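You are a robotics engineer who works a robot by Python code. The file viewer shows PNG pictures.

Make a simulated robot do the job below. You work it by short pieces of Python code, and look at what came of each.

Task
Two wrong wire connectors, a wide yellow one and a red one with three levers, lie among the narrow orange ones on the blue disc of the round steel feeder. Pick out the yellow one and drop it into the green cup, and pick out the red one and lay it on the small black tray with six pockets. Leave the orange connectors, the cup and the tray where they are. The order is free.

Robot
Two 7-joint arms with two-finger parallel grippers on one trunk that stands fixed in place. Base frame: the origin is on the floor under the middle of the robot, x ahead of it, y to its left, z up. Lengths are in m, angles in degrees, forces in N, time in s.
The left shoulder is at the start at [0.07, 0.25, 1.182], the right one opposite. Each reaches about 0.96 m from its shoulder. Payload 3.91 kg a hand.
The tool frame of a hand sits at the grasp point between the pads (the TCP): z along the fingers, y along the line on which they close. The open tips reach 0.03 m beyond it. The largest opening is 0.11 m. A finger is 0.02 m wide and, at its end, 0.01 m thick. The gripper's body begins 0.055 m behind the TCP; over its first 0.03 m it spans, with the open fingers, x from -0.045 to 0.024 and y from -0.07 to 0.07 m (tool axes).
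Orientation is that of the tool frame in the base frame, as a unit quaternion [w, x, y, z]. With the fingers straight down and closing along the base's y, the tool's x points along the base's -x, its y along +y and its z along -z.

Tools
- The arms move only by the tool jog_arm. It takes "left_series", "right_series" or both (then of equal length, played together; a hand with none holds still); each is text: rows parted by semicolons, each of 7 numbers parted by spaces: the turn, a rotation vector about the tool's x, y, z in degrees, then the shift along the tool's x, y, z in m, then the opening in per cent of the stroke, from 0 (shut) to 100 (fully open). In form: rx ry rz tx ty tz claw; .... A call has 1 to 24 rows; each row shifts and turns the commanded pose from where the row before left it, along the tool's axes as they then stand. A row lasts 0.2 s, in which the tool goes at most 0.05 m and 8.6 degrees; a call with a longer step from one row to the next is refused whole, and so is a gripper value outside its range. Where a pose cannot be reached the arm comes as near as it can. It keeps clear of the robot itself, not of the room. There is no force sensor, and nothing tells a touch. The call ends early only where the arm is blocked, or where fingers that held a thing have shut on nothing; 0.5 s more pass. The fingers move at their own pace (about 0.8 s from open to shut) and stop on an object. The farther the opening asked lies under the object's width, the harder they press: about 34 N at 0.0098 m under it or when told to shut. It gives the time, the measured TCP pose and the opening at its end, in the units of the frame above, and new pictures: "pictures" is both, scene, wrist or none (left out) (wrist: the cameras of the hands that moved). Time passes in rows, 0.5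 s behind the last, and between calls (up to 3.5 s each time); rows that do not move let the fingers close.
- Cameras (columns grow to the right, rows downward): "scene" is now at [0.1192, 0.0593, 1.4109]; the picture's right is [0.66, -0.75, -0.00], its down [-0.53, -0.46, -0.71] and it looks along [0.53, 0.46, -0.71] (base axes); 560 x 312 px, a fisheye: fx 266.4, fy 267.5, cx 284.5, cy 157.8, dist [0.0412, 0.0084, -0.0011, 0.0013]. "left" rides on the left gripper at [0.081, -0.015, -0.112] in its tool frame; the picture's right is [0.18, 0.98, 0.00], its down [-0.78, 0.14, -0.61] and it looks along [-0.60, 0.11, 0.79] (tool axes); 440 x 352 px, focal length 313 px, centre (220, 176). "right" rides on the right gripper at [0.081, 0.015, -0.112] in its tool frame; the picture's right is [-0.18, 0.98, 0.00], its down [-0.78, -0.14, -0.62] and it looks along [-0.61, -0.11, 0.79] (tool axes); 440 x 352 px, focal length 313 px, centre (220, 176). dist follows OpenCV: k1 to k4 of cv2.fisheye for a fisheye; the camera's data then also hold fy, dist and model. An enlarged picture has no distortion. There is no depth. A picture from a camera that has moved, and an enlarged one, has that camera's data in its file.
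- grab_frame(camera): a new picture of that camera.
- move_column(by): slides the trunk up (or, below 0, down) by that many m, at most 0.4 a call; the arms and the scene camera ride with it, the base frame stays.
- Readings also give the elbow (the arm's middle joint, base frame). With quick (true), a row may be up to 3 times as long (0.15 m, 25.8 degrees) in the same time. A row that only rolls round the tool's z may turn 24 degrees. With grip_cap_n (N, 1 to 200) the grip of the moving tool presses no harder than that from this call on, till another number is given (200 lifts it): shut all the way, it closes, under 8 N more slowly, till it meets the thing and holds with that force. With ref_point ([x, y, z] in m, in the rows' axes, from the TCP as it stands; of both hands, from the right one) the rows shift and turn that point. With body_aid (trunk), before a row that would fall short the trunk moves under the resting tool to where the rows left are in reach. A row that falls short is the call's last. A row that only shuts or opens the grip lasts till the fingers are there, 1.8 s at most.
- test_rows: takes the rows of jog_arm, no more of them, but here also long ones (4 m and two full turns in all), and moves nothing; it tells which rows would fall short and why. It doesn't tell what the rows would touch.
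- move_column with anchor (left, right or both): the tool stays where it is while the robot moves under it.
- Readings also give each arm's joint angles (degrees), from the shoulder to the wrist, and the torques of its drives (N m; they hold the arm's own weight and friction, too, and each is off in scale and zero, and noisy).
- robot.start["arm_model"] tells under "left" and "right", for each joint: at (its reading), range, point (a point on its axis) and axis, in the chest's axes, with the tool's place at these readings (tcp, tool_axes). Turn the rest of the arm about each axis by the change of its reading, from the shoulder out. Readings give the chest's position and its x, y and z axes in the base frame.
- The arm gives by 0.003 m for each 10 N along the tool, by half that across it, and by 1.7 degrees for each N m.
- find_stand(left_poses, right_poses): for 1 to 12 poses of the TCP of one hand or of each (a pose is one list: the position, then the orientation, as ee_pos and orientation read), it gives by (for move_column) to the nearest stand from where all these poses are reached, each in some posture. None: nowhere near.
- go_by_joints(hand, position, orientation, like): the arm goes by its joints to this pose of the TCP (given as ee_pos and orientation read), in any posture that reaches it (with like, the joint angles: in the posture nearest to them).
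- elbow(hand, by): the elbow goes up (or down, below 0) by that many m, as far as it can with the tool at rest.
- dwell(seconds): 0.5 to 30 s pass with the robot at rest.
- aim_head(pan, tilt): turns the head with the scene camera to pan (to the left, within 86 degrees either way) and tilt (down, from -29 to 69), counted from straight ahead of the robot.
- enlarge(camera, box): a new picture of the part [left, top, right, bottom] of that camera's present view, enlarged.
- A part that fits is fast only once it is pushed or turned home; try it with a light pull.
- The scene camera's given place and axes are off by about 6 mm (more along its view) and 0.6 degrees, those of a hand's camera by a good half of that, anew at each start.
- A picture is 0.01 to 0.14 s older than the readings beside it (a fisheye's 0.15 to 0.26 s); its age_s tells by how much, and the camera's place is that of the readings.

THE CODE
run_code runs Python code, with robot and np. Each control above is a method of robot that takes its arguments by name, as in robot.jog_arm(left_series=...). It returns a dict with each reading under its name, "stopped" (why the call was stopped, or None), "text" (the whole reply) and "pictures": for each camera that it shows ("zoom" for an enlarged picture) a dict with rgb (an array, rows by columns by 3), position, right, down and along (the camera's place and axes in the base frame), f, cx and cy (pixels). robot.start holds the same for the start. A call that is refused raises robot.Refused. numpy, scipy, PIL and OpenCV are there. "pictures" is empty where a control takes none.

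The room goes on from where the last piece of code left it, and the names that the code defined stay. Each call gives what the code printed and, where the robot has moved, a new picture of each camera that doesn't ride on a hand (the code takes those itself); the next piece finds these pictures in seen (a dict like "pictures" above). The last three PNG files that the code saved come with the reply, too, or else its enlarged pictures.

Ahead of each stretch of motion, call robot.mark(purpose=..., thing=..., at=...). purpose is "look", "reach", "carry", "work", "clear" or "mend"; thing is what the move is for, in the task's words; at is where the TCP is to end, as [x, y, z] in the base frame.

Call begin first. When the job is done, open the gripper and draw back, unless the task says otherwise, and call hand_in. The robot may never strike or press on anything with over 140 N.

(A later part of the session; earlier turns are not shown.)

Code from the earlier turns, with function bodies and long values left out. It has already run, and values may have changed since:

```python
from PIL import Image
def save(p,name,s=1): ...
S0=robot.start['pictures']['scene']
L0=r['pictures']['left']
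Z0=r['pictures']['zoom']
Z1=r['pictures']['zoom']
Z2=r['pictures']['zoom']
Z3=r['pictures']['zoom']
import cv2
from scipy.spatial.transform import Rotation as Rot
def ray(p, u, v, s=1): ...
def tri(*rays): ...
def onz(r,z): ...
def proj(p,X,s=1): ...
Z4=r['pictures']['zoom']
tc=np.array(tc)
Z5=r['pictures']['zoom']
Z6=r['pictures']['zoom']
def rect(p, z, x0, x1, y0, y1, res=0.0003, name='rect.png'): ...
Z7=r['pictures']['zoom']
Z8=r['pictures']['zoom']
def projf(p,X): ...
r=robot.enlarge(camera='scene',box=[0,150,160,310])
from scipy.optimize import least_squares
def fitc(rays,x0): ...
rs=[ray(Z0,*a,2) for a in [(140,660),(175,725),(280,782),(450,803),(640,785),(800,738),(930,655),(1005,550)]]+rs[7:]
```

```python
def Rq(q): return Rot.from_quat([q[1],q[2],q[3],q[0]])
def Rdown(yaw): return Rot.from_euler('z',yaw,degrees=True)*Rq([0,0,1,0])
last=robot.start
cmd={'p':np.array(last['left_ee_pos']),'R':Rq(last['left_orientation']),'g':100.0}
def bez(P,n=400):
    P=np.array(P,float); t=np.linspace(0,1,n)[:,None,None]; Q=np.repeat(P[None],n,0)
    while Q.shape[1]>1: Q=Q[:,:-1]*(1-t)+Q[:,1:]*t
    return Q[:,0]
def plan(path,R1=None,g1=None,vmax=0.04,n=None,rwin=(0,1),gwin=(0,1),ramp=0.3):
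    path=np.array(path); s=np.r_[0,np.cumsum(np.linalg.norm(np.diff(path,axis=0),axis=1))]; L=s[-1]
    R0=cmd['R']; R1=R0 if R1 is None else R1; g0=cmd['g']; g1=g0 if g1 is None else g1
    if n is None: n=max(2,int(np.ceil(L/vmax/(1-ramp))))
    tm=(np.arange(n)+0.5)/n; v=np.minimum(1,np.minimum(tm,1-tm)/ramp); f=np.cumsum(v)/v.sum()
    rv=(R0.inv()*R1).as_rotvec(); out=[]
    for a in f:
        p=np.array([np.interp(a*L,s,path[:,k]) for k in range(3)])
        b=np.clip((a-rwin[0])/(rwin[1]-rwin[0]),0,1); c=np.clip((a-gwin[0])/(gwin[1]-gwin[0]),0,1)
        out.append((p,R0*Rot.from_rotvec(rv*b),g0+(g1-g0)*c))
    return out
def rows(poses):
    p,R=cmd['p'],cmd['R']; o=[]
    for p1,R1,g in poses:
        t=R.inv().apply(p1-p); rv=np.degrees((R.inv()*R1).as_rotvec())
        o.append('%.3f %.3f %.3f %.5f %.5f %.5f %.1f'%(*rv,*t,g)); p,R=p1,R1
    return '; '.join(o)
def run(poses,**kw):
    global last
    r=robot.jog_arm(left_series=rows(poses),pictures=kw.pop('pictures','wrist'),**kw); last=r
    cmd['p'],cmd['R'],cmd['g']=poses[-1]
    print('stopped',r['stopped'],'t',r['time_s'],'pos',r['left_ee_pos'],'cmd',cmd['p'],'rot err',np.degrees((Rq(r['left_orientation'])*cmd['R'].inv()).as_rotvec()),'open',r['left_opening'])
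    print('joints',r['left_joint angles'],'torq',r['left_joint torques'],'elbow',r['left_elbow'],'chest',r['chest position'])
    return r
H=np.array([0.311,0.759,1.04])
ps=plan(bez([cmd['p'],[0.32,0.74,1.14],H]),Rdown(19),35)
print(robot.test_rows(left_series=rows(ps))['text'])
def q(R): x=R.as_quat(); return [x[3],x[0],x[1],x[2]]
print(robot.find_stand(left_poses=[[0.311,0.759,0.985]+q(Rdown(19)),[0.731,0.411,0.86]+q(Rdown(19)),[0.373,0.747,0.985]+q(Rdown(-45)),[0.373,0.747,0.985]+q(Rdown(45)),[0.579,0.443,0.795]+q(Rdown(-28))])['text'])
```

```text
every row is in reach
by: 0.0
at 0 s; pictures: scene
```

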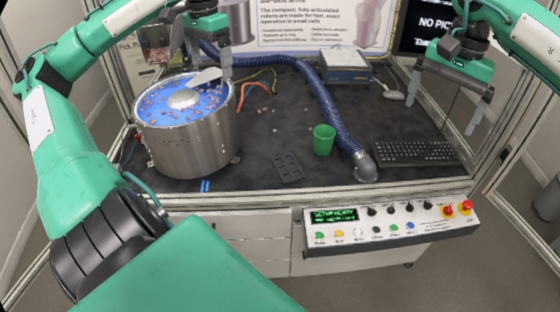

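```python
robot.mark(purpose='reach',thing='wide yellow connector',at=[0.311,0.759,0.987])
r=run(ps); L1=r['pictures']['left']; save(L1,'l1.png',2.5)
print({k:v for k,v in L1.items() if k!='rgb'})
```

```text
stopped None t 3.6 pos [0.3106, 0.7589, 1.0417] cmd [0.311 0.759 1.04 ] rot err [-0.0378  0.2261  0.    ] open 0.0403
joints [45.8, 114.9, -58.6, 92.7, 106.6, -79.6, 0.4] torq [3.09, 24.45, 12.31, -2.46, -0.02, 0.29, -0.24] elbow [-0.0329, 0.6209, 1.2971] chest [0.0033, 0.002, 1.1807]
{'position': array([0.2386, 0.7191, 1.153 ]), 'right': array([-0.4902,  0.8716,  0.0046]), 'down': array([0.6897, 0.3846, 0.6135]), 'along': array([ 0.5329,  0.3039, -0.7897]), 'f': 313.2, 'cx': 220.0, 'cy': 176.0, 'age_s': 0.115}
at 4 s; pictures: scene, l1.png
```

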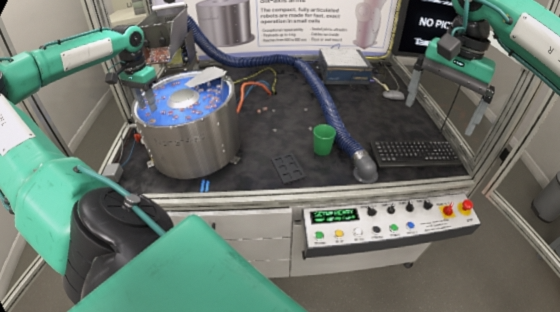

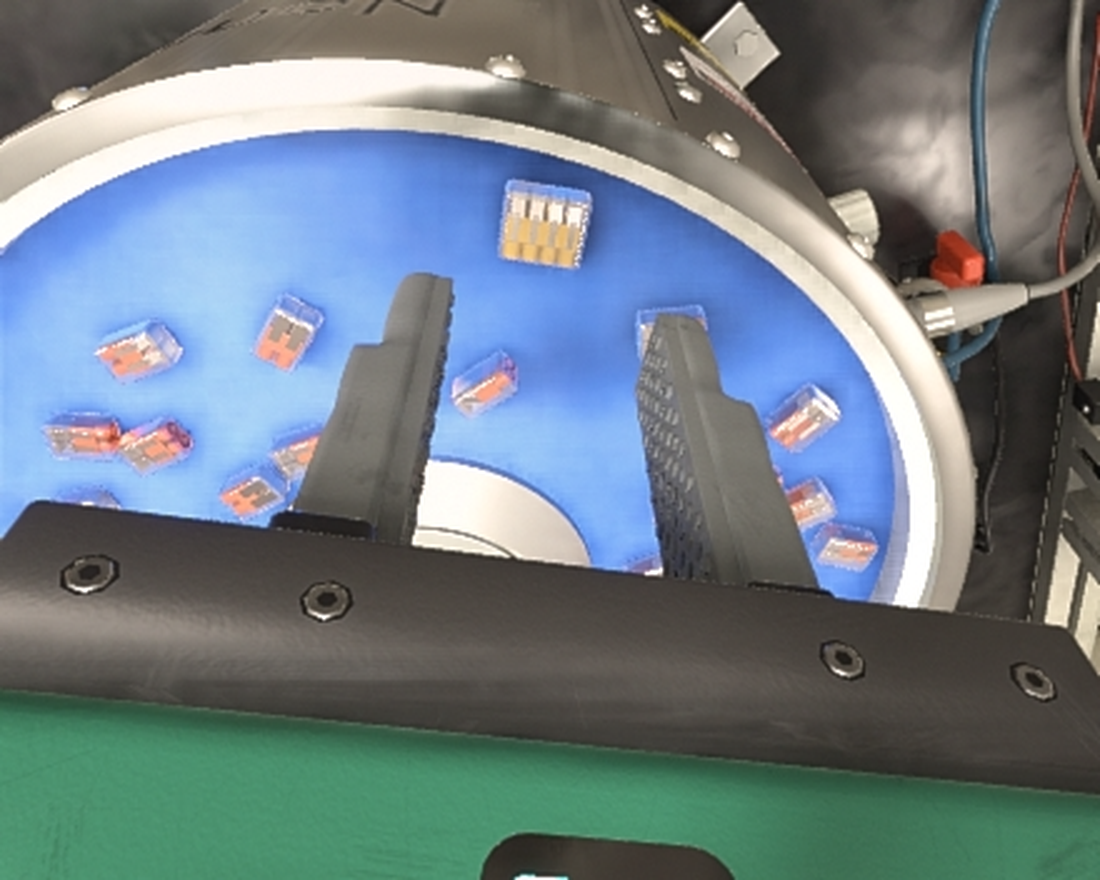

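```python
r=robot.enlarge(camera='left',box=[145,55,295,175]); A1=r['pictures']['zoom']; save(A1,'a1.png',2.5)
r=robot.enlarge(camera='left',box=[10,100,160,220]); A2=r['pictures']['zoom']; save(A2,'a2.png',2.5)
r=robot.enlarge(camera='scene',box=[130,80,185,135]); A3=r['pictures']['zoom']; save(A3,'a3.png',2)
```

```text
at 4 s; pictures: a1.png, a2.png, a3.png
```

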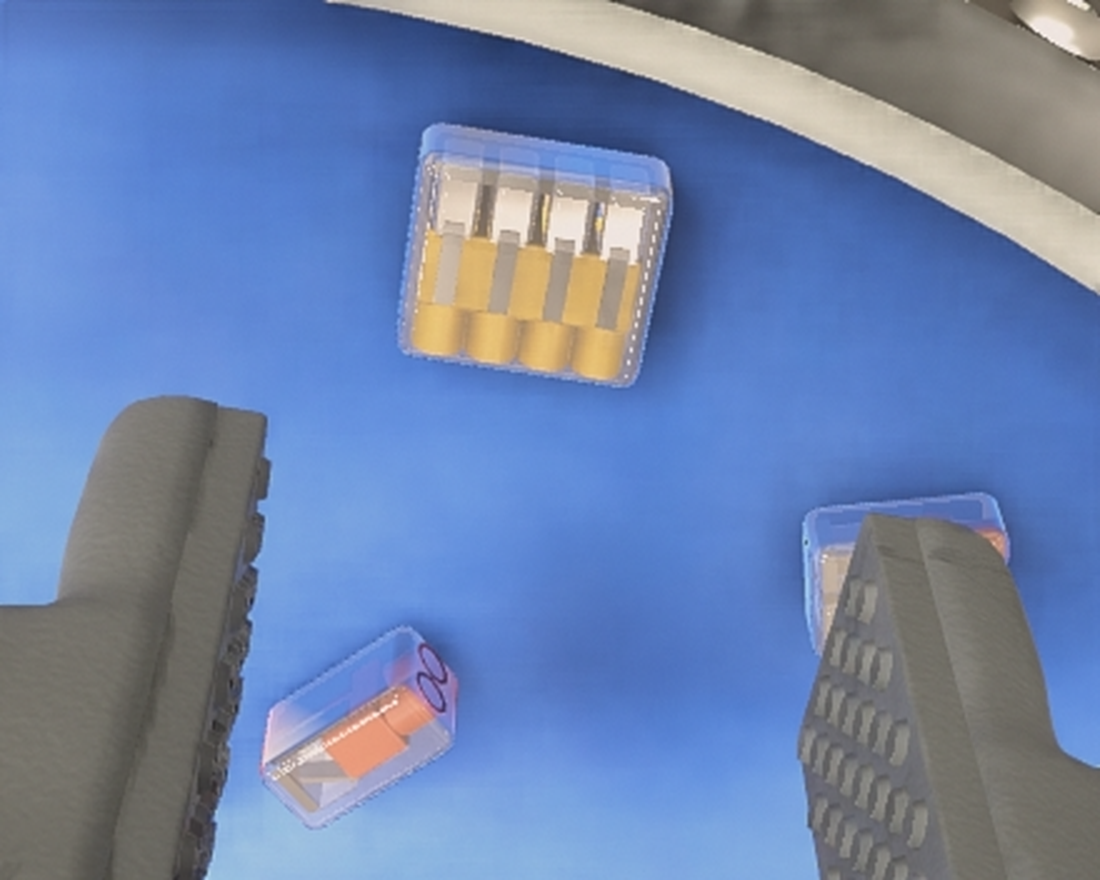

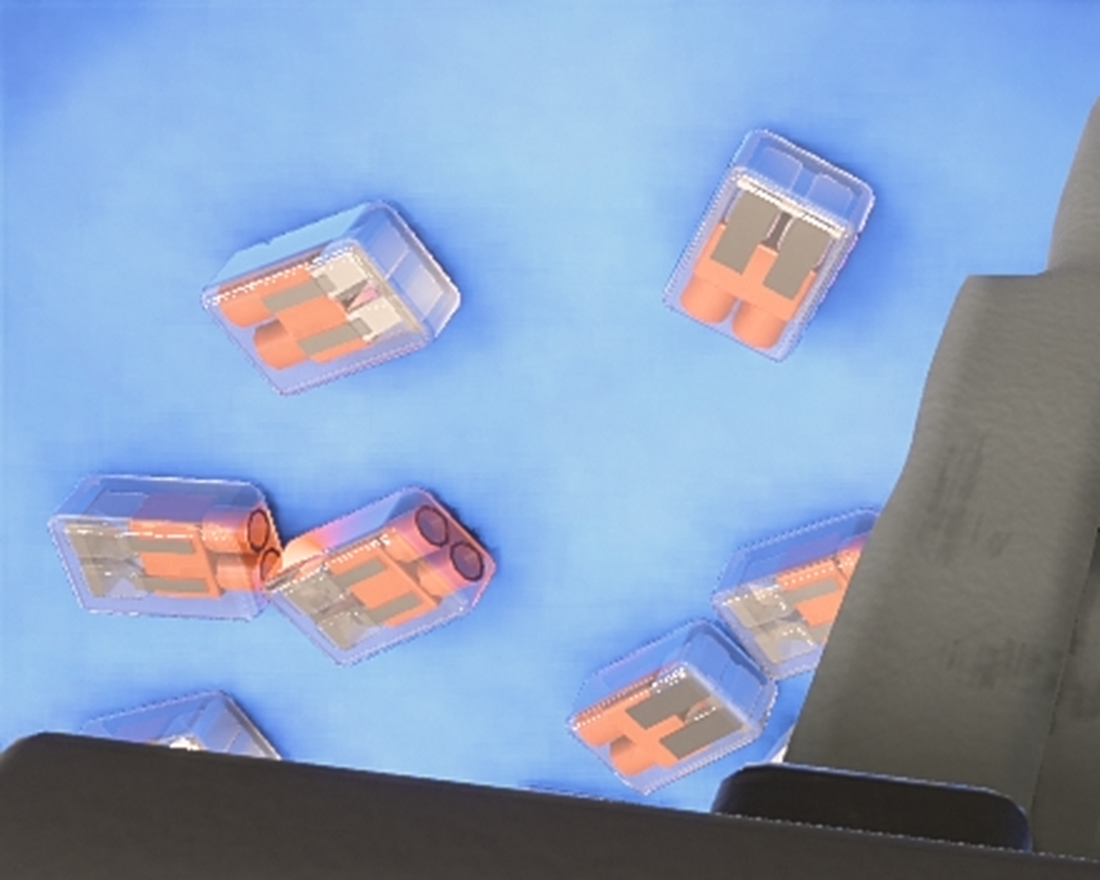

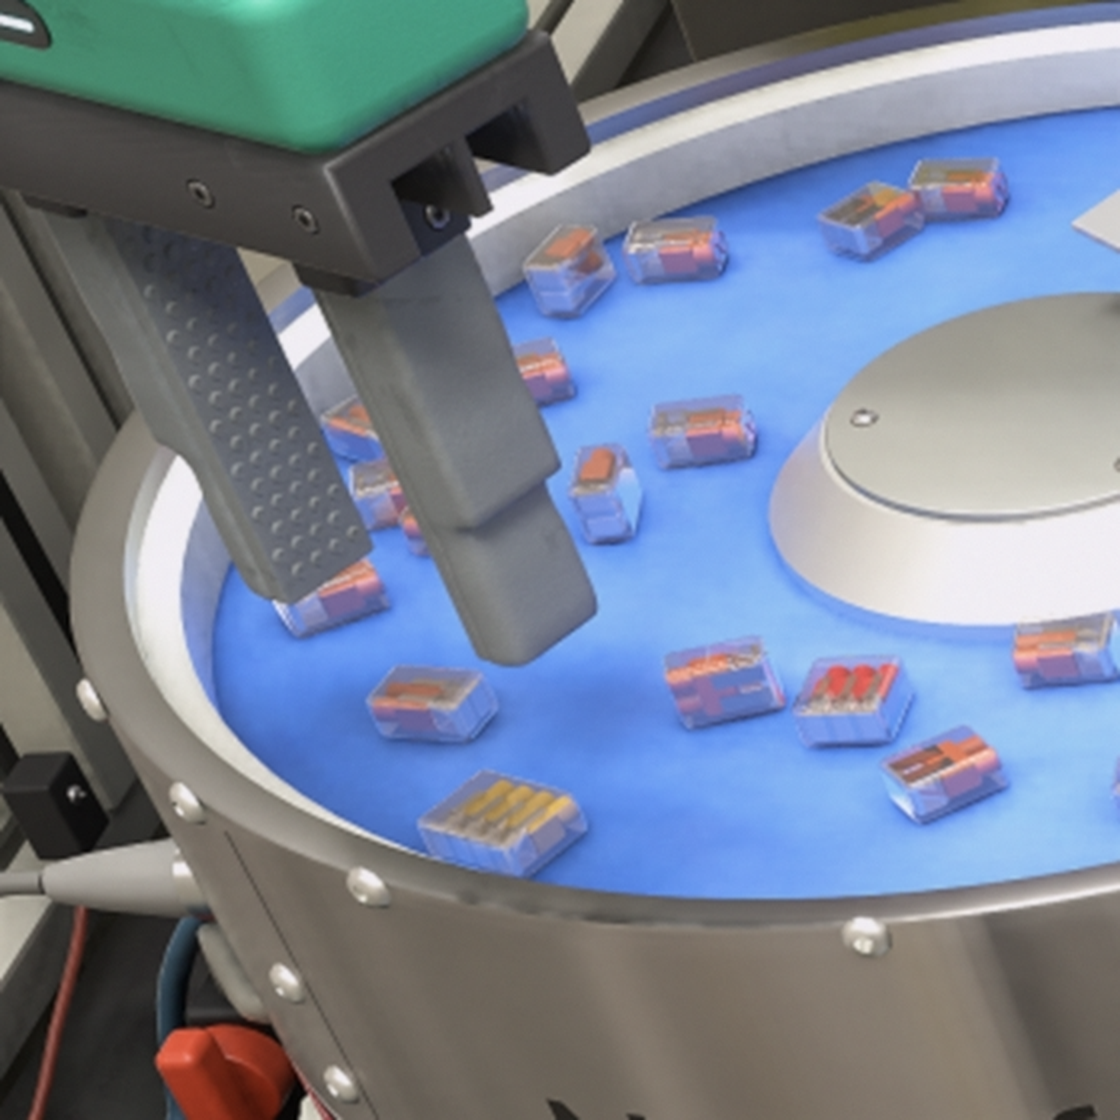

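```python
for nm,a,b in [('a bar',(757,283),(692,83)),('a top',(779,363),(697,124)),('a top',(664,305),(645,106)),('a top',(856,228),(756,25)),('b bot',(378,199),(487,108)),('b top',(285,396),(441,226)),('b top',(433,340),(524,165)),('b top',(352,238),(497,118))]:
    print(nm,tri(ray(A2,*a,2.5),ray(Z3,*b,2)))
print('rim screw',tri(ray(L1,72,98,2.5),ray(Z1,688,797,2)),tri(ray(L1,506,67,2.5),ray(Z1,185,747,2)))
pe=np.array(last['left_ee_pos']); Re=Rq(last['left_orientation']); op=last['left_opening']
for sy in (-1,1):
    for sx in (1,-1):
        X=pe+Re.apply([0.01*sx,sy*op/2,0.03]); print(sy,sx,proj(A1,X,2.5),proj(A3,X,2))
def intool(rr,z):
    o=Re.inv().apply(rr[0]-pe); d=Re.inv().apply(rr[1]); return o+d*(z-o[2])/d[2]
print(intool(ray(A1,266,413,2.5),0.03),intool(ray(A1,868,515,2.5),0.03),intool(ray(A1,800,745,2.5),0.03))
yc=[(418,152),(398,354),(636,389),(670,190)]
for a,b in zip(yc,[(240,680),(303,628),(402,657),(340,708)]):
    pass
for a,b in zip([(670,190),(636,389),(398,354),(418,152)],[(240,680),(303,628),(402,657),(340,708)]): print('Y',tri(ray(A1,*a,2.5),ray(Z1,*b,2)))
for z in (0.960,0.963,0.966):
    Y=np.array([onz(ray(A1,*a,2.5),z) for a in yc]); print(z,Y.mean(0),[round(np.linalg.norm(Y[i]-Y[i-1]),4) for i in range(4)],[round(np.degrees(np.arctan2(*(Y[i]-Y[i-1])[1::-1])),1) for i in range(4)])
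```

```text
a bar (array([0.3713, 0.7107, 0.9673]), [0.0001, 0.0001])
a top (array([0.3778, 0.7151, 0.9684]), [0.0003, 0.0003])
a top (array([0.3767, 0.7037, 0.9686]), [0.0003, 0.0003])
a top (array([0.3604, 0.7168, 0.9683]), [0.0001, 0.0001])
b bot (array([0.3828, 0.6769, 0.9629]), [0.0, 0.0])
b top (array([0.4037, 0.6751, 0.9693]), [0.0004, 0.0004])
b top (array([0.3904, 0.6859, 0.9693]), [0.0004, 0.0004])
b top (array([0.3834, 0.677 , 0.9689]), [0.0001, 0.0001])
rim screw (array([0.3257, 0.6542, 0.9793]), [0.0001, 0.0001]) (array([0.2769, 0.7306, 0.9788]), [0.0009, 0.0009])
-1 1 [262.4027 403.3225] [442.6424 635.8688]
-1 -1 [233.6175 653.4504] [528.6756 574.6468]
1 1 [846.237  498.9135] [259.2642 585.2735]
1 -1 [776.684  735.5331] [347.3709 525.8816]
[ 0.0093 -0.0198  0.03  ] [0.0091 0.022  0.03  ] [-0.0105  0.0221  0.03  ]
Y (array([0.2976, 0.7641, 0.9643]), [0.0013, 0.0013])
Y (array([0.3138, 0.771 , 0.964 ]), [0.0004, 0.0004])
Y (array([0.3215, 0.7511, 0.963 ]), [0.0003, 0.0003])
Y (array([0.3054, 0.7442, 0.9635]), [0.0013, 0.0013])
0.96 [0.31   0.7584 0.96  ] [np.float64(0.0218), np.float64(0.0186), np.float64(0.0218), np.float64(0.0187)] [np.float64(-69.5), np.float64(21.8), np.float64(110.2), np.float64(-158.3)]
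0.963 [0.3089 0.7577 0.963 ] [np.float64(0.0215), np.float64(0.0183), np.float64(0.0215), np.float64(0.0184)] [np.float64(-69.5), np.float64(21.8), np.float64(110.2), np.float64(-158.3)]
0.966 [0.3078 0.7571 0.966 ] [np.float64(0.0212), np.float64(0.018), np.float64(0.0211), np.float64(0.0182)] [np.float64(-69.5), np.float64(21.8), np.float64(110.2), np.float64(-158.3)]
at 4 s; pictures: none, as the robot has not moved
```

```python
def corr(p,x):
    B=np.stack([p['right'],p['down'],p['along']],1); U,_,Vt=np.linalg.svd(B); B=U@Vt
    B2=B@Rot.from_rotvec(x[3:6]).as_matrix(); o=dict(p); o['position']=np.array(p['position'])+B@x[:3]
    o['right'],o['down'],o['along']=B2.T; return o
# observations: (camera kind, picture, u, v, scale)
obs={
 'screw1':[('s',Z1,952,318,2),('h',Z3,727,486,2)],'screw2':[('s',Z1,962,162,2),('h',Z3,842,661,2)],
 'trayA':[('s',Z2,127,610,2),('h',Z4,645,297,2.5)],'trayB':[('s',Z2,418,529,2),('h',Z4,514,473,2.5)],
 'trayC':[('s',Z2,617,859,2),('h',Z4,191,270,2.5)],'trayD':[('s',Z2,302,955,2),('h',Z4,307,66,2.5)],
 'cup':[('s',Z2,870,242,2),('h',Z4,267,785,2.5)],'ts1':[('s',Z2,179,220,2),('h',Z4,878,656,2.5)],'ts2':[('s',Z2,670,200,2),('h',Z4,590,818,2.5)],
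 'rs1':[('h',L1,72,98,2.5),('s',Z1,688,797,2),('s',A3,866,936,2)],'rs2':[('h',L1,506,67,2.5),('s',Z1,185,747,2),('s',A3,368,887,2)],
 'rs3':[('h',L1,722,144,2.5),('s',A3,186,802,2)],'rs4':[('h',L1,688,92,2.5),('s',A3,287,982,2)],
 'a1':[('h',A2,779,363,2.5),('h',Z3,697,124,2)],'a2':[('h',A2,664,305,2.5),('h',Z3,645,106,2)],'a3':[('h',A2,856,228,2.5),('h',Z3,756,25,2)],'abar':[('h',A2,757,283,2.5),('h',Z3,692,83,2)],
 'bbot':[('h',A2,378,199,2.5),('h',Z3,487,108,2)],'b1':[('h',A2,285,396,2.5),('h',Z3,441,226,2)],'b2':[('h',A2,433,340,2.5),('h',Z3,524,165,2)],
 'Y1':[('h',A1,668,192,2.5),('s',Z1,240,680,2)],'Y2':[('h',A1,633,385,2.5),('s',Z1,303,628,2)],'Y3':[('h',A1,401,351,2.5),('s',Z1,397,655,2)],'Y4':[('h',A1,421,155,2.5),('s',Z1,334,708,2)],
}
st=robot.start
def pose(r): return np.array(r['left_ee_pos']),Rq(r['left_orientation']),r['left_opening']
P0=pose(st); P1=pose(last)
fing=[('h',A1,266,413,2.5,P1,1,-1),('h',A1,868,515,2.5,P1,1,1),('h',A1,800,745,2.5,P1,-1,1),('h',Z4,214,328,2.5,P0,1,-1),('h',L0,820,341,2.5,P0,1,1),
      ('s',A3,287,602,2,P1,1,1),('s',A3,372,549,2,P1,-1,1)]
def ba():
    names=list(obs); X0=np.array([tri(*[ray(p,u,v,s) for k,p,u,v,s in obs[n]])[0] for n in names])
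    def res(x):
        c={'s':x[:6],'h':x[6:12]}; o=list(x[:3]/0.005)+list(x[3:6]/0.008)+list(x[6:9]/0.0025)+list(x[9:12]/0.005)+[(x[12]-0.0005)/0.0005]
        X=x[13:].reshape(-1,3)
        for n,P in zip(names,X):
            for k,p,u,v,s in obs[n]: o+=list((proj(corr(p,c[k]),P,s)-[u,v])/s/p['f']/(0.001 if k=='s' else 0.002))
        for k,p,u,v,s,(pe,Re,op),sx,sy in fing:
            P=pe+Re.apply([0.0098*sx,sy*(op/2+x[12]),0.03]); o+=list((proj(corr(p,c[k]),P,s)-[u,v])/s/p['f']/(0.0012 if k=='s' else 0.003))
        return np.array(o)
    s=least_squares(res,np.r_[np.zeros(13),X0.ravel()],x_scale=0.001)
    C=np.linalg.inv(s.jac.T@s.jac); sd=np.sqrt(np.diag(C))
    print('cost',s.cost,len(s.fun)-len(s.x),'\n',s.x[:13],'\n',sd[:13])
    return s.x[:6],s.x[6:12],dict(zip(names,s.x[13:].reshape(-1,3))),dict(zip(names,sd[13:].reshape(-1,3)))
cs,ch,PT,SD=ba()
for n in PT: print(n,PT[n],SD[n])
print(np.mean([PT['Y%d'%i] for i in (1,2,3,4)],0))
```

```text
cost 24.368585892475558 42 
 [ 0.0011 -0.0002 -0.0076  0.0011 -0.0025 -0.0004 -0.0015 -0.001  -0.001
  0.0026  0.0036  0.0017  0.0009] 
 [0.0036 0.0035 0.0035 0.0045 0.0041 0.0033 0.0007 0.0007 0.0011 0.0039
 0.0037 0.0015 0.0003]
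screw1 [0.4363 0.7495 0.983 ] [0.0012 0.0023 0.0022]
screw2 [0.4697 0.7967 0.9839] [0.0016 0.0033 0.0028]
trayA [0.5681 0.5136 0.771 ] [0.0026 0.0018 0.0036]
trayB [0.6377 0.4773 0.7718] [0.0032 0.0019 0.0038]
trayC [0.5843 0.3719 0.7703] [0.0028 0.0019 0.0035]
trayD [0.5144 0.4081 0.7705] [0.0024 0.0017 0.0033]
cup [0.7289 0.4114 0.8445] [0.0037 0.002  0.0035]
ts1 [0.6975 0.6157 0.7616] [0.004  0.0026 0.0046]
ts2 [0.7964 0.5172 0.7608] [0.0049 0.0024 0.0047]
rs1 [0.3223 0.6543 0.9836] [0.0006 0.0007 0.001 ]
rs2 [0.2734 0.7286 0.985 ] [0.0005 0.0004 0.001 ]
rs3 [0.2643 0.7749 0.9856] [0.0005 0.0007 0.0013]
rs4 [0.2645 0.7734 0.9462] [0.0006 0.0007 0.0014]
a1 [0.3753 0.7138 0.97  ] [0.001  0.0006 0.0015]
a2 [0.3742 0.7025 0.9701] [0.001  0.0006 0.0014]
a3 [0.3579 0.7154 0.97  ] [0.0009 0.0006 0.0015]
abar [0.3688 0.7094 0.9689] [0.001  0.0006 0.0015]
bbot [0.3803 0.6758 0.9641] [0.001  0.0006 0.0014]
b1 [0.4012 0.6741 0.9704] [0.001  0.0007 0.0014]
b2 [0.3879 0.6849 0.9706] [0.001  0.0006 0.0014]
Y1 [0.2933 0.7608 0.9712] [0.0006 0.0006 0.0013]
Y2 [0.309  0.7669 0.9715] [0.0006 0.0007 0.0013]
Y3 [0.3164 0.7484 0.9703] [0.0007 0.0006 0.0012]
Y4 [0.3007 0.742  0.9702] [0.0006 0.0005 0.0012]
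[0.3048 0.7545 0.9708]
at 4 s; pictures: none, as the robot has not moved
```

```python
Y=np.array([onz(ray(corr(A1,ch),*a,2.5),0.970) for a in yc]); Yc=Y.mean(0); print(Yc)
off=np.array(last['left_ee_pos'])-cmd['p']
G=np.array([Yc[0]+0.0005,Yc[1],0.9935])
robot.mark(purpose='reach',thing='wide yellow connector',at=list(map(float,G)))
Gc=G-off
r=run(plan(bez([cmd['p'],Gc+[0,0,0.035],Gc+[0,0,0.02],Gc]),Rdown(20.5),35,n=5))
P2=pose(r)
B1=robot.enlarge(camera='left',box=[145,70,295,190])['pictures']['zoom']; save(B1,'b1.png',2.5)
B3=robot.enlarge(camera='scene',box=[130,85,185,140])['pictures']['zoom']; save(B3,'b3.png',2)
```

```text
[0.3051 0.7547 0.97  ]
stopped None t 4.9 pos [0.3066, 0.7552, 0.9942] cmd [0.306  0.7548 0.9918] rot err [-0.2459  0.072   0.0072] open 0.0403
joints [45.6, 114.2, -64.7, 94.3, 106.2, -72.9, 2.2] torq [2.91, 25.37, 11.85, -2.13, -0.03, 0.33, -0.32] elbow [-0.0275, 0.6217, 1.2903] chest [0.0036, 0.0022, 1.1807]
at 5 s; pictures: scene, b1.png, b3.png
```

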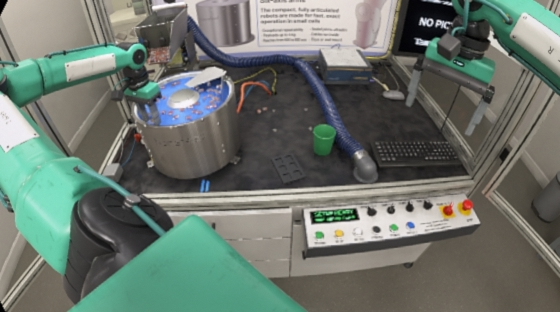

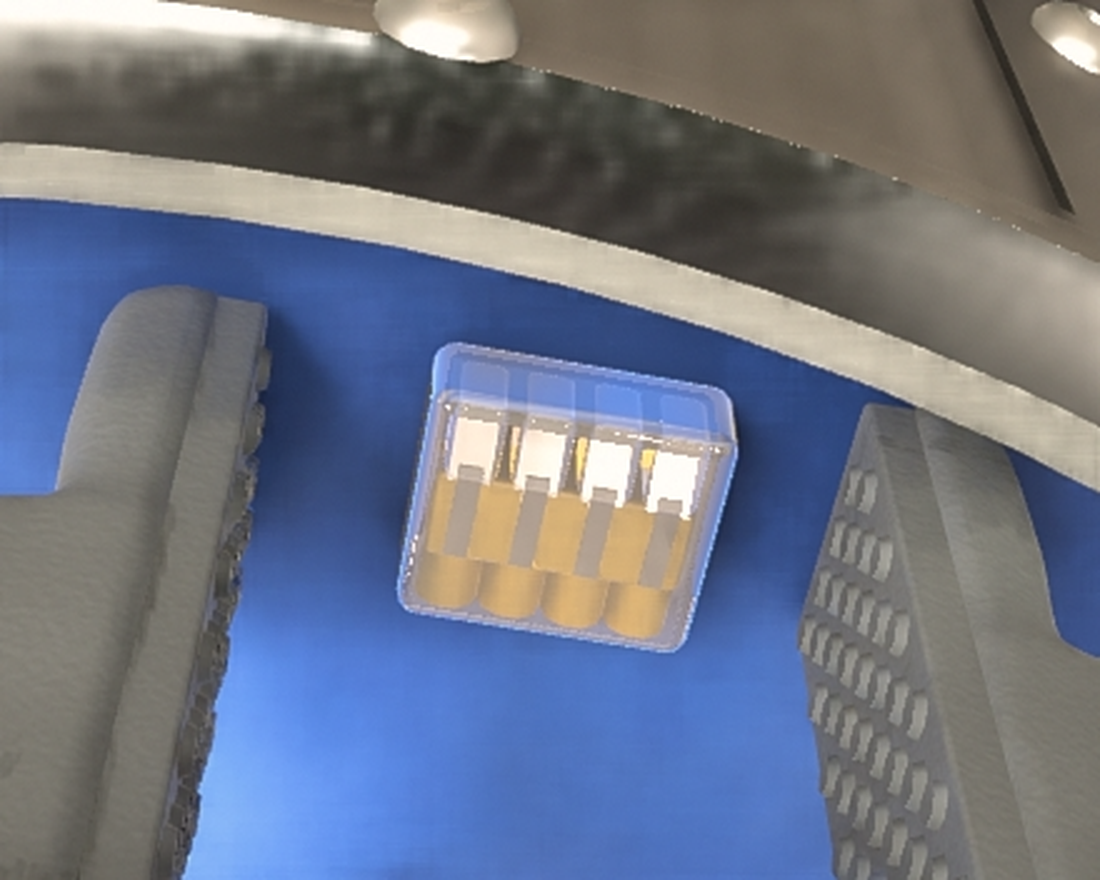

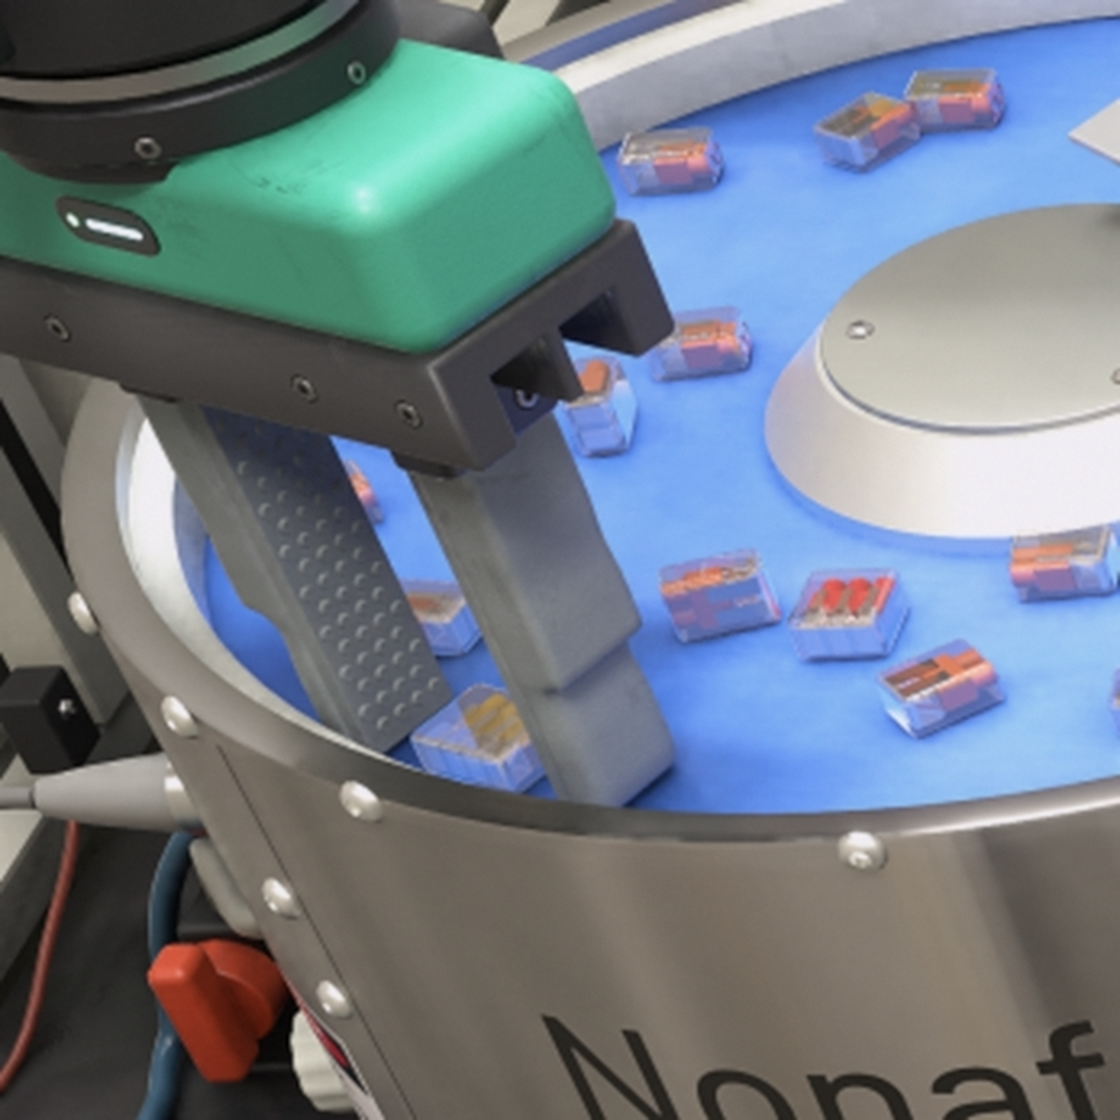

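```python
for n,uv in zip(['Y1','Y2','Y3','Y4'],[(736,437),(683,652),(399,607),(435,390)]): obs[n].append(('h',B1,*uv,2.5))
obs['rs1'].append(('s',B3,861,851,2)); obs['rs2'].append(('s',B3,360,801,2))
obs['Yk1']=[('h',A1,454,224,2.5),('h',B1,471,467,2.5)]; obs['Yk2']=[('h',A1,618,250,2.5),('h',B1,670,501,2.5)]
fing+= [('s',B3,455,697,2,P2,-1,1)]
cs,ch,PT,SD=ba()
for n in ['Y1','Y2','Y3','Y4','Yk1','Yk2','bbot']: print(n,PT[n],SD[n])
ztop=np.mean([PT['Y%d'%i][2] for i in (1,2,3,4)]); print('overlap',ztop-(P2[0][2]-0.03))
if ztop-(P2[0][2]-0.03)>0.004:
    r=run([(cmd['p'],cmd['R'],0)],grip_cap_n=15)
    P3=pose(r)
    B4=robot.enlarge(camera='left',box=[145,70,295,190])['pictures']['zoom']; save(B4,'b4.png',2.5)
```

```text
cost 25.507942012436423 58 
 [ 0.0009  0.0002 -0.0081  0.0017 -0.0017 -0.0004 -0.0015 -0.0011 -0.0009
  0.0019  0.0031  0.0015  0.0009] 
 [0.0035 0.0035 0.0033 0.0044 0.0039 0.0032 0.0006 0.0006 0.001  0.0035
 0.0031 0.0014 0.0003]
Y1 [0.2933 0.7609 0.9708] [0.0005 0.0005 0.0011]
Y2 [0.3091 0.7669 0.9715] [0.0006 0.0006 0.0011]
Y3 [0.3166 0.7482 0.9705] [0.0006 0.0005 0.0011]
Y4 [0.3008 0.7421 0.9701] [0.0005 0.0004 0.0011]
Yk1 [0.3041 0.7469 0.971 ] [0.0014 0.0008 0.0031]
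Yk2 [0.2995 0.7597 0.971 ] [0.0013 0.001  0.003 ]
bbot [0.3806 0.6758 0.9639] [0.0008 0.0006 0.0013]
overlap 0.00653599670050764
stopped None t 6.8 pos [0.3065, 0.7551, 0.9946] cmd [0.306  0.7548 0.9918] rot err [-0.2459  0.072   0.0072] open 0.0202
joints [45.6, 114.1, -64.7, 94.3, 106.3, -73.0, 2.2] torq [3.21, 24.87, 12.49, -1.93, 0.02, 0.31, -0.3] elbow [-0.0275, 0.6217, 1.2903] chest [0.0034, 0.0022, 1.1807]
at 7 s; pictures: scene, b4.png
```

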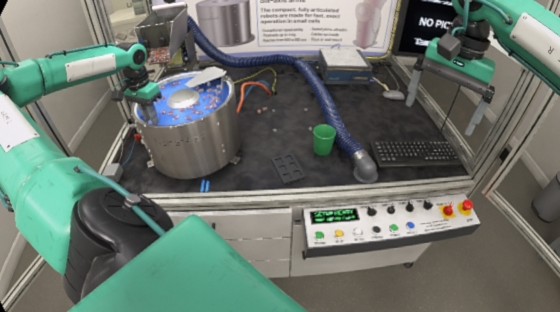

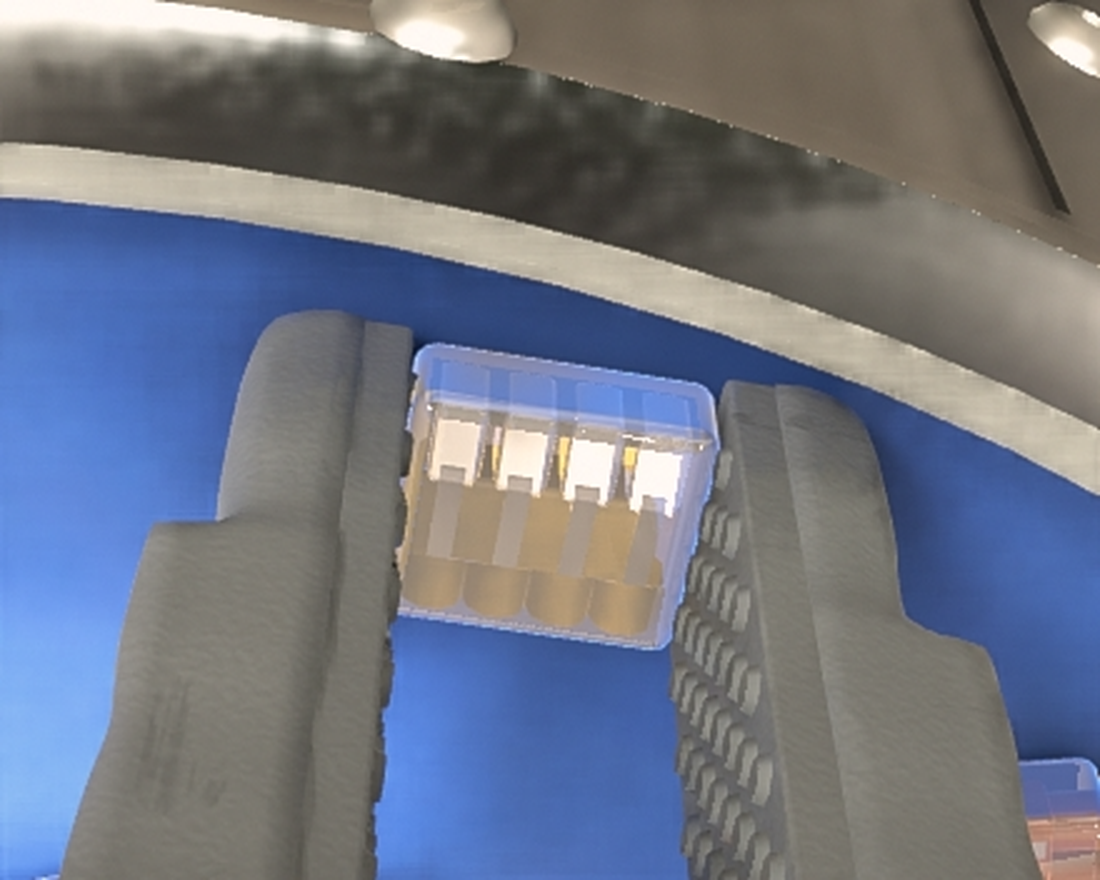

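```python
cup=PT['cup']; print(cup)
p0=cmd['p']; E=np.array([cup[0],cup[1],0.895])
path=np.vstack([bez([p0,p0+[0,0,0.035]],30),bez([p0+[0,0,0.035],p0+[0,0,0.11],[0.50,0.60,1.13],[E[0],E[1],1.07],E])])
ps=plan(path,Rdown(20.5),0,vmax=0.046,ramp=0.22)
for p,_,_ in ps: print(p,round(np.linalg.norm(p[:2]-[0.44,0.78]),3))
t=robot.test_rows(left_series=rows(ps))['text']; print(t,len(ps))
if 'every row' in t:
    robot.mark(purpose='carry',thing='wide yellow connector to the green cup',at=[float(E[0]),float(E[1]),0.862])
    r=run(ps); P4=pose(r); L2=r['pictures']['left']; save(L2,'l2.png',2.5)
    C3=robot.enlarge(camera='scene',box=[290,95,360,165])['pictures']['zoom']; save(C3,'c3.png',2)
```

```text
[0.7295 0.4111 0.8444]
[0.306  0.7548 0.9968] 0.136
[0.306  0.7548 1.012 ] 0.136
[0.3074 0.7537 1.037 ] 0.135
[0.326  0.7388 1.0621] 0.121
[0.358  0.7131 1.0785] 0.106
[0.3919 0.6858 1.087 ] 0.106
[0.4263 0.658  1.091 ] 0.123
[0.4608 0.6301 1.0915] 0.151
[0.4952 0.6022 1.0889] 0.186
[0.5294 0.5745 1.0836] 0.224
[0.5632 0.547  1.0753] 0.264
[0.5965 0.5199 1.0637] 0.304
[0.6288 0.4936 1.0485] 0.343
[0.6595 0.4685 1.0287] 0.381
[0.6875 0.4455 1.0032] 0.416
[0.7107 0.4265 0.9706] 0.445
[0.7234 0.4161 0.9395] 0.461
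[0.7283 0.4121 0.9151] 0.467
[0.7294 0.4112 0.9   ] 0.469
[0.7295 0.4111 0.895 ] 0.469
every row is in reach 20
stopped None t 11.4 pos [0.7298, 0.4097, 0.8972] cmd [0.7295 0.4111 0.895 ] rot err [-0.0204  0.1127  0.1199] open 0.0202
joints [69.4, 41.2, -64.4, 62.3, 70.9, -92.7, 37.8] torq [18.88, 7.54, 10.83, 2.33, -0.09, 0.44, -0.24] elbow [0.3658, 0.5006, 1.0795] chest [0.0064, 0.0036, 1.1796]
at 11 s; pictures: scene, l2.png, c3.png
```

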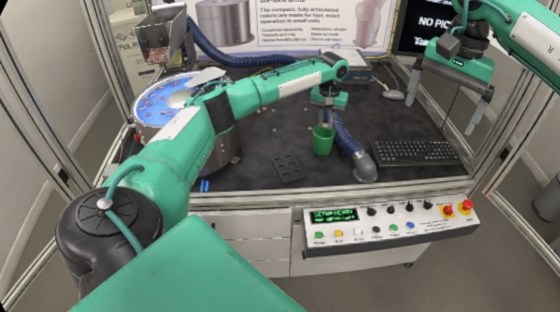

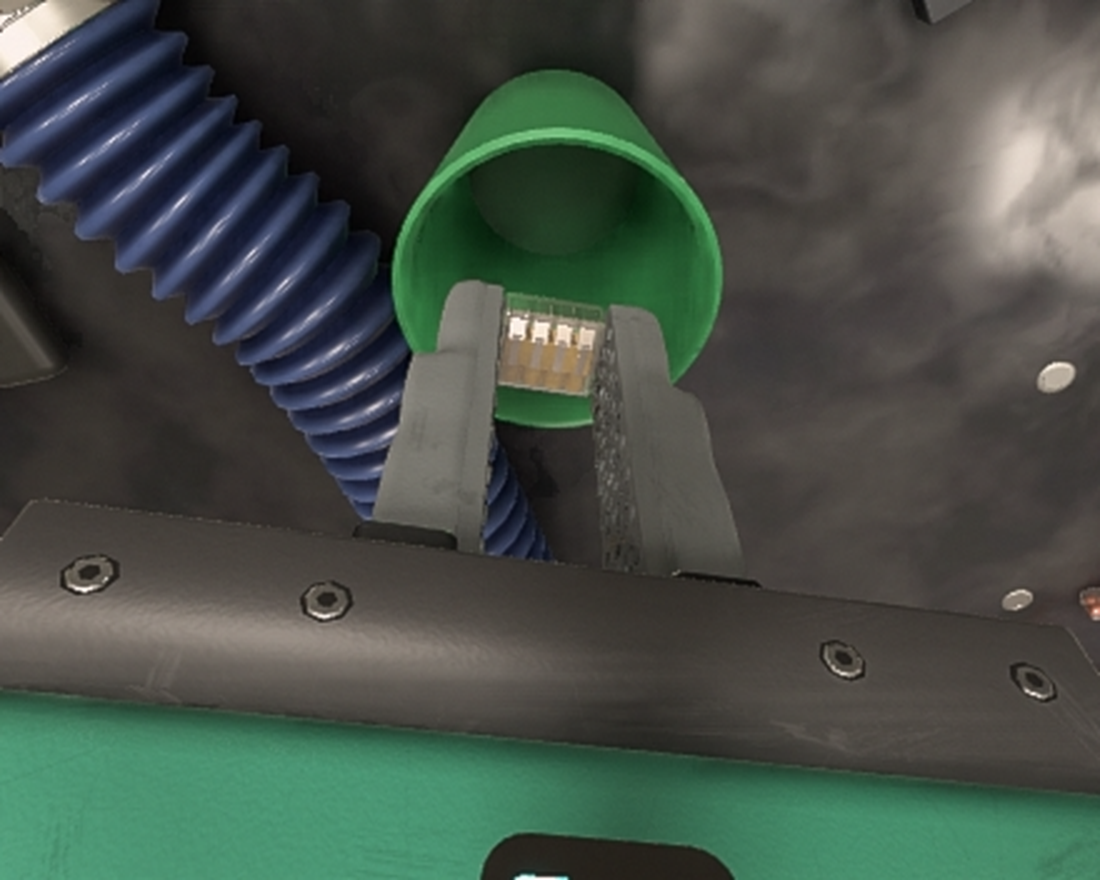

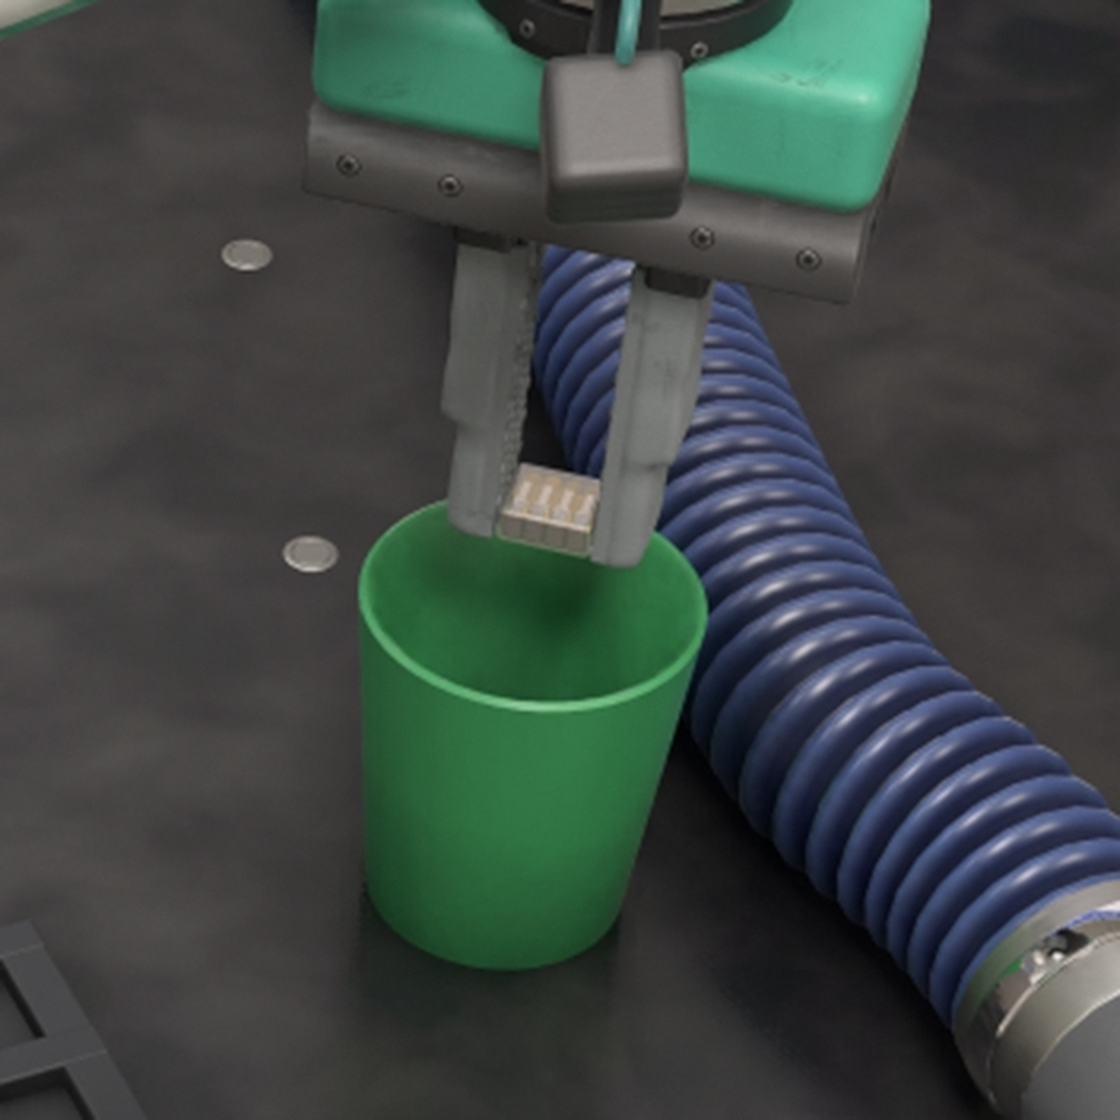

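```python
rs=[ray(corr(L2,ch),*a,2.5) for a in [(392,272),(560,127),(722,268),(550,427),(425,187),(690,180),(690,365)]]+[ray(corr(C3,cs),*a,2) for a in [(359,595),(709,610),(540,712),(440,501),(672,546)]]
c,e=fitc(rs,[0.73,0.41,0.845,0.037]); print(c,e)
off=P4[0]-cmd['p']
if np.linalg.norm(c[:2]-P4[0][:2])<0.008:
    D=np.array([c[0],c[1],c[2]+0.03-0.012])
    ps=plan(bez([cmd['p'],D-off]),None,0,n=3)
    r=run(ps,pictures='none')
    robot.mark(purpose='clear',thing='wide yellow connector, let go in the green cup',at=list(map(float,D)))
    r=run([(cmd['p'],cmd['R'],25)])
    C4=robot.enlarge(camera='left',box=[120,30,320,190])['pictures']['zoom']; save(C4,'c4.png',2.5)
```

```text
[0.7339 0.4139 0.8404 0.0389] 0.000904659379410172
stopped None t 12.4 pos [0.733, 0.4153, 0.8586] cmd [0.7336 0.4154 0.8562] rot err [-0.0204  0.1127  0.1199] open 0.0202
joints [67.0, 39.9, -64.5, 58.9, 69.8, -89.3, 35.8] torq [19.47, 7.68, 10.09, 2.84, -0.18, 0.42, -0.21] elbow [0.3692, 0.492, 1.0657] chest [0.0064, 0.0036, 1.1796]
stopped None t 13.1 pos [0.7331, 0.4153, 0.8586] cmd [0.7336 0.4154 0.8562] rot err [-0.1331  0.0924  0.1199] open 0.0272
joints [67.0, 39.8, -64.5, 58.8, 69.8, -89.3, 35.8] torq [18.68, 7.75, 10.03, 2.63, -0.06, 0.3, -0.24] elbow [0.3692, 0.492, 1.0657] chest [0.0063, 0.0036, 1.1796]
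at 13 s; pictures: scene, c4.png
```

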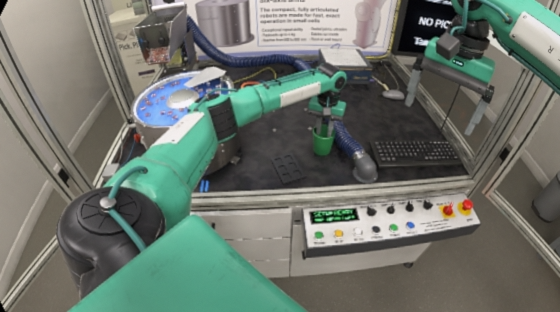

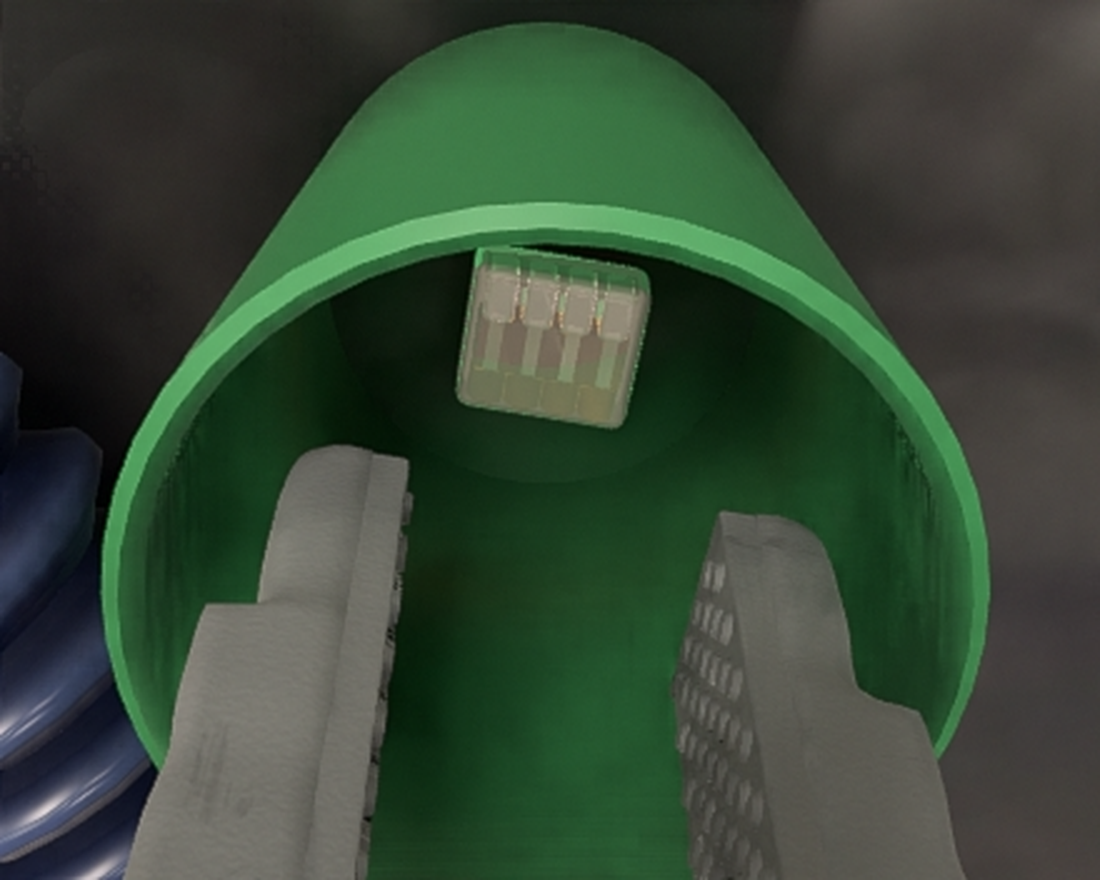

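```python
def poly(p,c,pts,s,z): return np.array([onz(ray(corr(p,c),*a,s),z) for a in pts])
red=poly(Z1,cs,[(615,568),(641,514),(727,513),(709,570)],2,0.9705)
red2=poly(A3,cs,[(794,712),(819,657),(903,656),(886,713)],2,0.9705)
print(red,red.mean(0),red2.mean(0)); print(poly(Z3,ch,[(830,172),(803,92),(880,48),(880,143)],2,0.9705))
n1=poly(A1,ch,[(262,772),(402,682),(455,738),(315,830)],2.5,0.974)
n2=poly(A2,ch,[(664,305),(779,363),(856,228),(735,167)],2.5,0.970)
n3=poly(Z3,ch,[(630,290),(712,232),(736,280),(652,336)],2,0.970)
dm=np.vstack([poly(Z0,cs,[(457,620),(480,650),(560,669),(735,600),(746,572),(725,535)],2,0.966),poly(Z3,ch,[(558,570),(580,655),(610,700),(590,445),(790,260),(875,238)],2,0.966),poly(L1,ch,[(435,458),(500,472),(560,508),(590,560)],2.5,0.966)])
rs=[ray(corr(Z0,cs),*a,2) for a in [(457,620),(480,650),(560,669),(735,600),(746,572),(725,535)]]+[ray(corr(Z3,ch),*a,2) for a in [(558,570),(580,655),(610,700),(590,445),(790,260),(875,238)]]+[ray(corr(L1,ch),*a,2.5) for a in [(435,458),(500,472),(560,508),(590,560)]]
dc,e=fitc(rs,[.44,.78,.965,.057]); print('dome',dc,e)
def draw(center,yaws,op,name,polys):
    im=np.full((900,900,3),255,np.uint8); k=7000
    T=lambda P:np.array([[450-(p[1]-center[1])*k,450-(p[0]-center[0])*k] for p in P]).astype(np.int32)
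    for i,P in enumerate(polys): cv2.polylines(im,[T(P)],True,(255,0,0) if i==0 else (255,140,0),2)
    cv2.circle(im,tuple(map(int,T([dc])[0])),int(dc[3]*k),(90,90,90),2)
    for yaw,col in zip(yaws,[(0,150,0),(0,0,255)]):
        R=Rdown(yaw)
        for sy in (-1,1):
            P=[center+R.apply([x,sy*y,0]) for x,y in [(-.01,op/2),(.01,op/2),(.01,op/2+.011),(-.01,op/2+.011)]]
            cv2.polylines(im,[T(P)],True,col,1)
    Image.fromarray(im).save(name)
print([round(np.degrees(np.arctan2(*(red[i]-red[i-1])[1::-1])),1) for i in range(4)],[round(np.linalg.norm(red[i]-red[i-1]),4) for i in range(4)])
draw(red.mean(0),[42,-48],0.027,'map.png',[red,n1,n2,n3])
```

```text
[[0.3565 0.743  0.9705]
 [0.3689 0.7549 0.9705]
 [0.3796 0.7432 0.9705]
 [0.3675 0.7294 0.9705]] [0.3681 0.7426 0.9705] [0.368  0.7426 0.9705]
[[0.3786 0.7429 0.9705]
 [0.3668 0.7298 0.9705]
 [0.3576 0.7395 0.9705]
 [0.3722 0.7492 0.9705]]
dome [0.4402 0.7845 0.9671 0.0579] 0.0027204744771216205
[np.float64(129.0), np.float64(44.1), np.float64(-47.8), np.float64(-131.3)] [np.float64(0.0174), np.float64(0.0172), np.float64(0.0159), np.float64(0.0183)]
at 13 s; pictures: map.png
```

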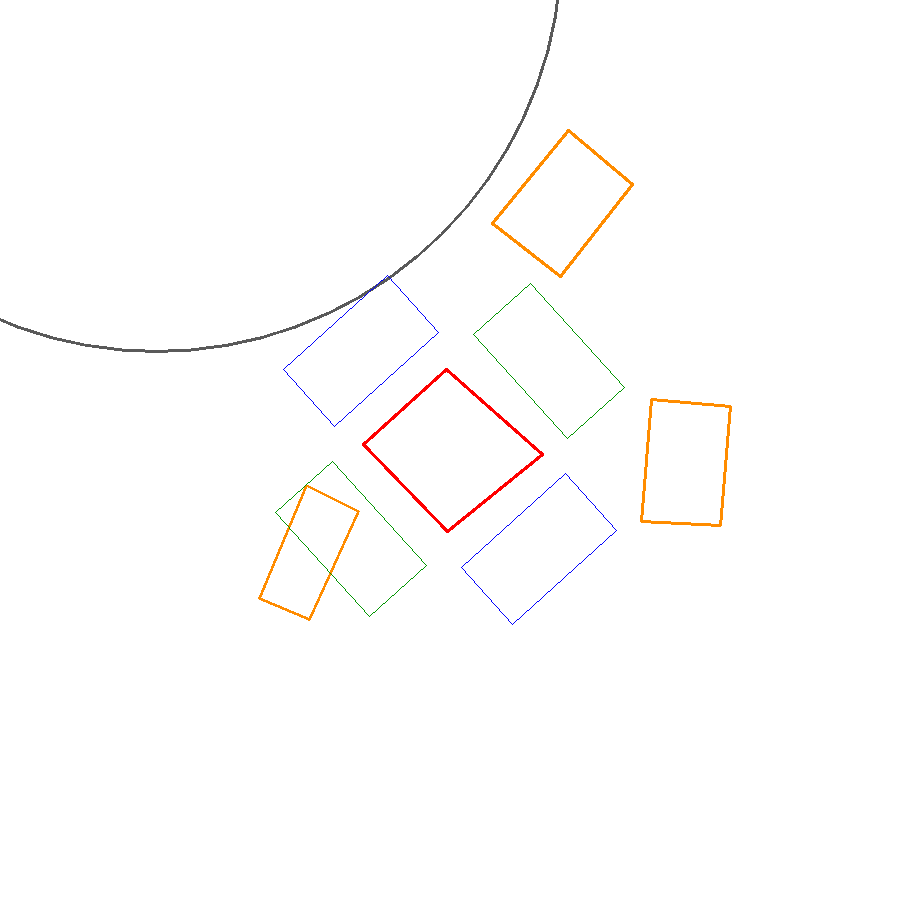

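```python
Hp=robot.enlarge(camera='scene',box=[140,40,180,80])['pictures']['zoom']; save(Hp,'hp.png',2)
print(Hp['f'])
im=Image.fromarray(Hp['rgb']).crop((130,130,430,370)).resize((1200,960),Image.LANCZOS); im.save('hp2.png')
```

```text
2089.0
at 13 s; pictures: hp.png, hp2.png
```

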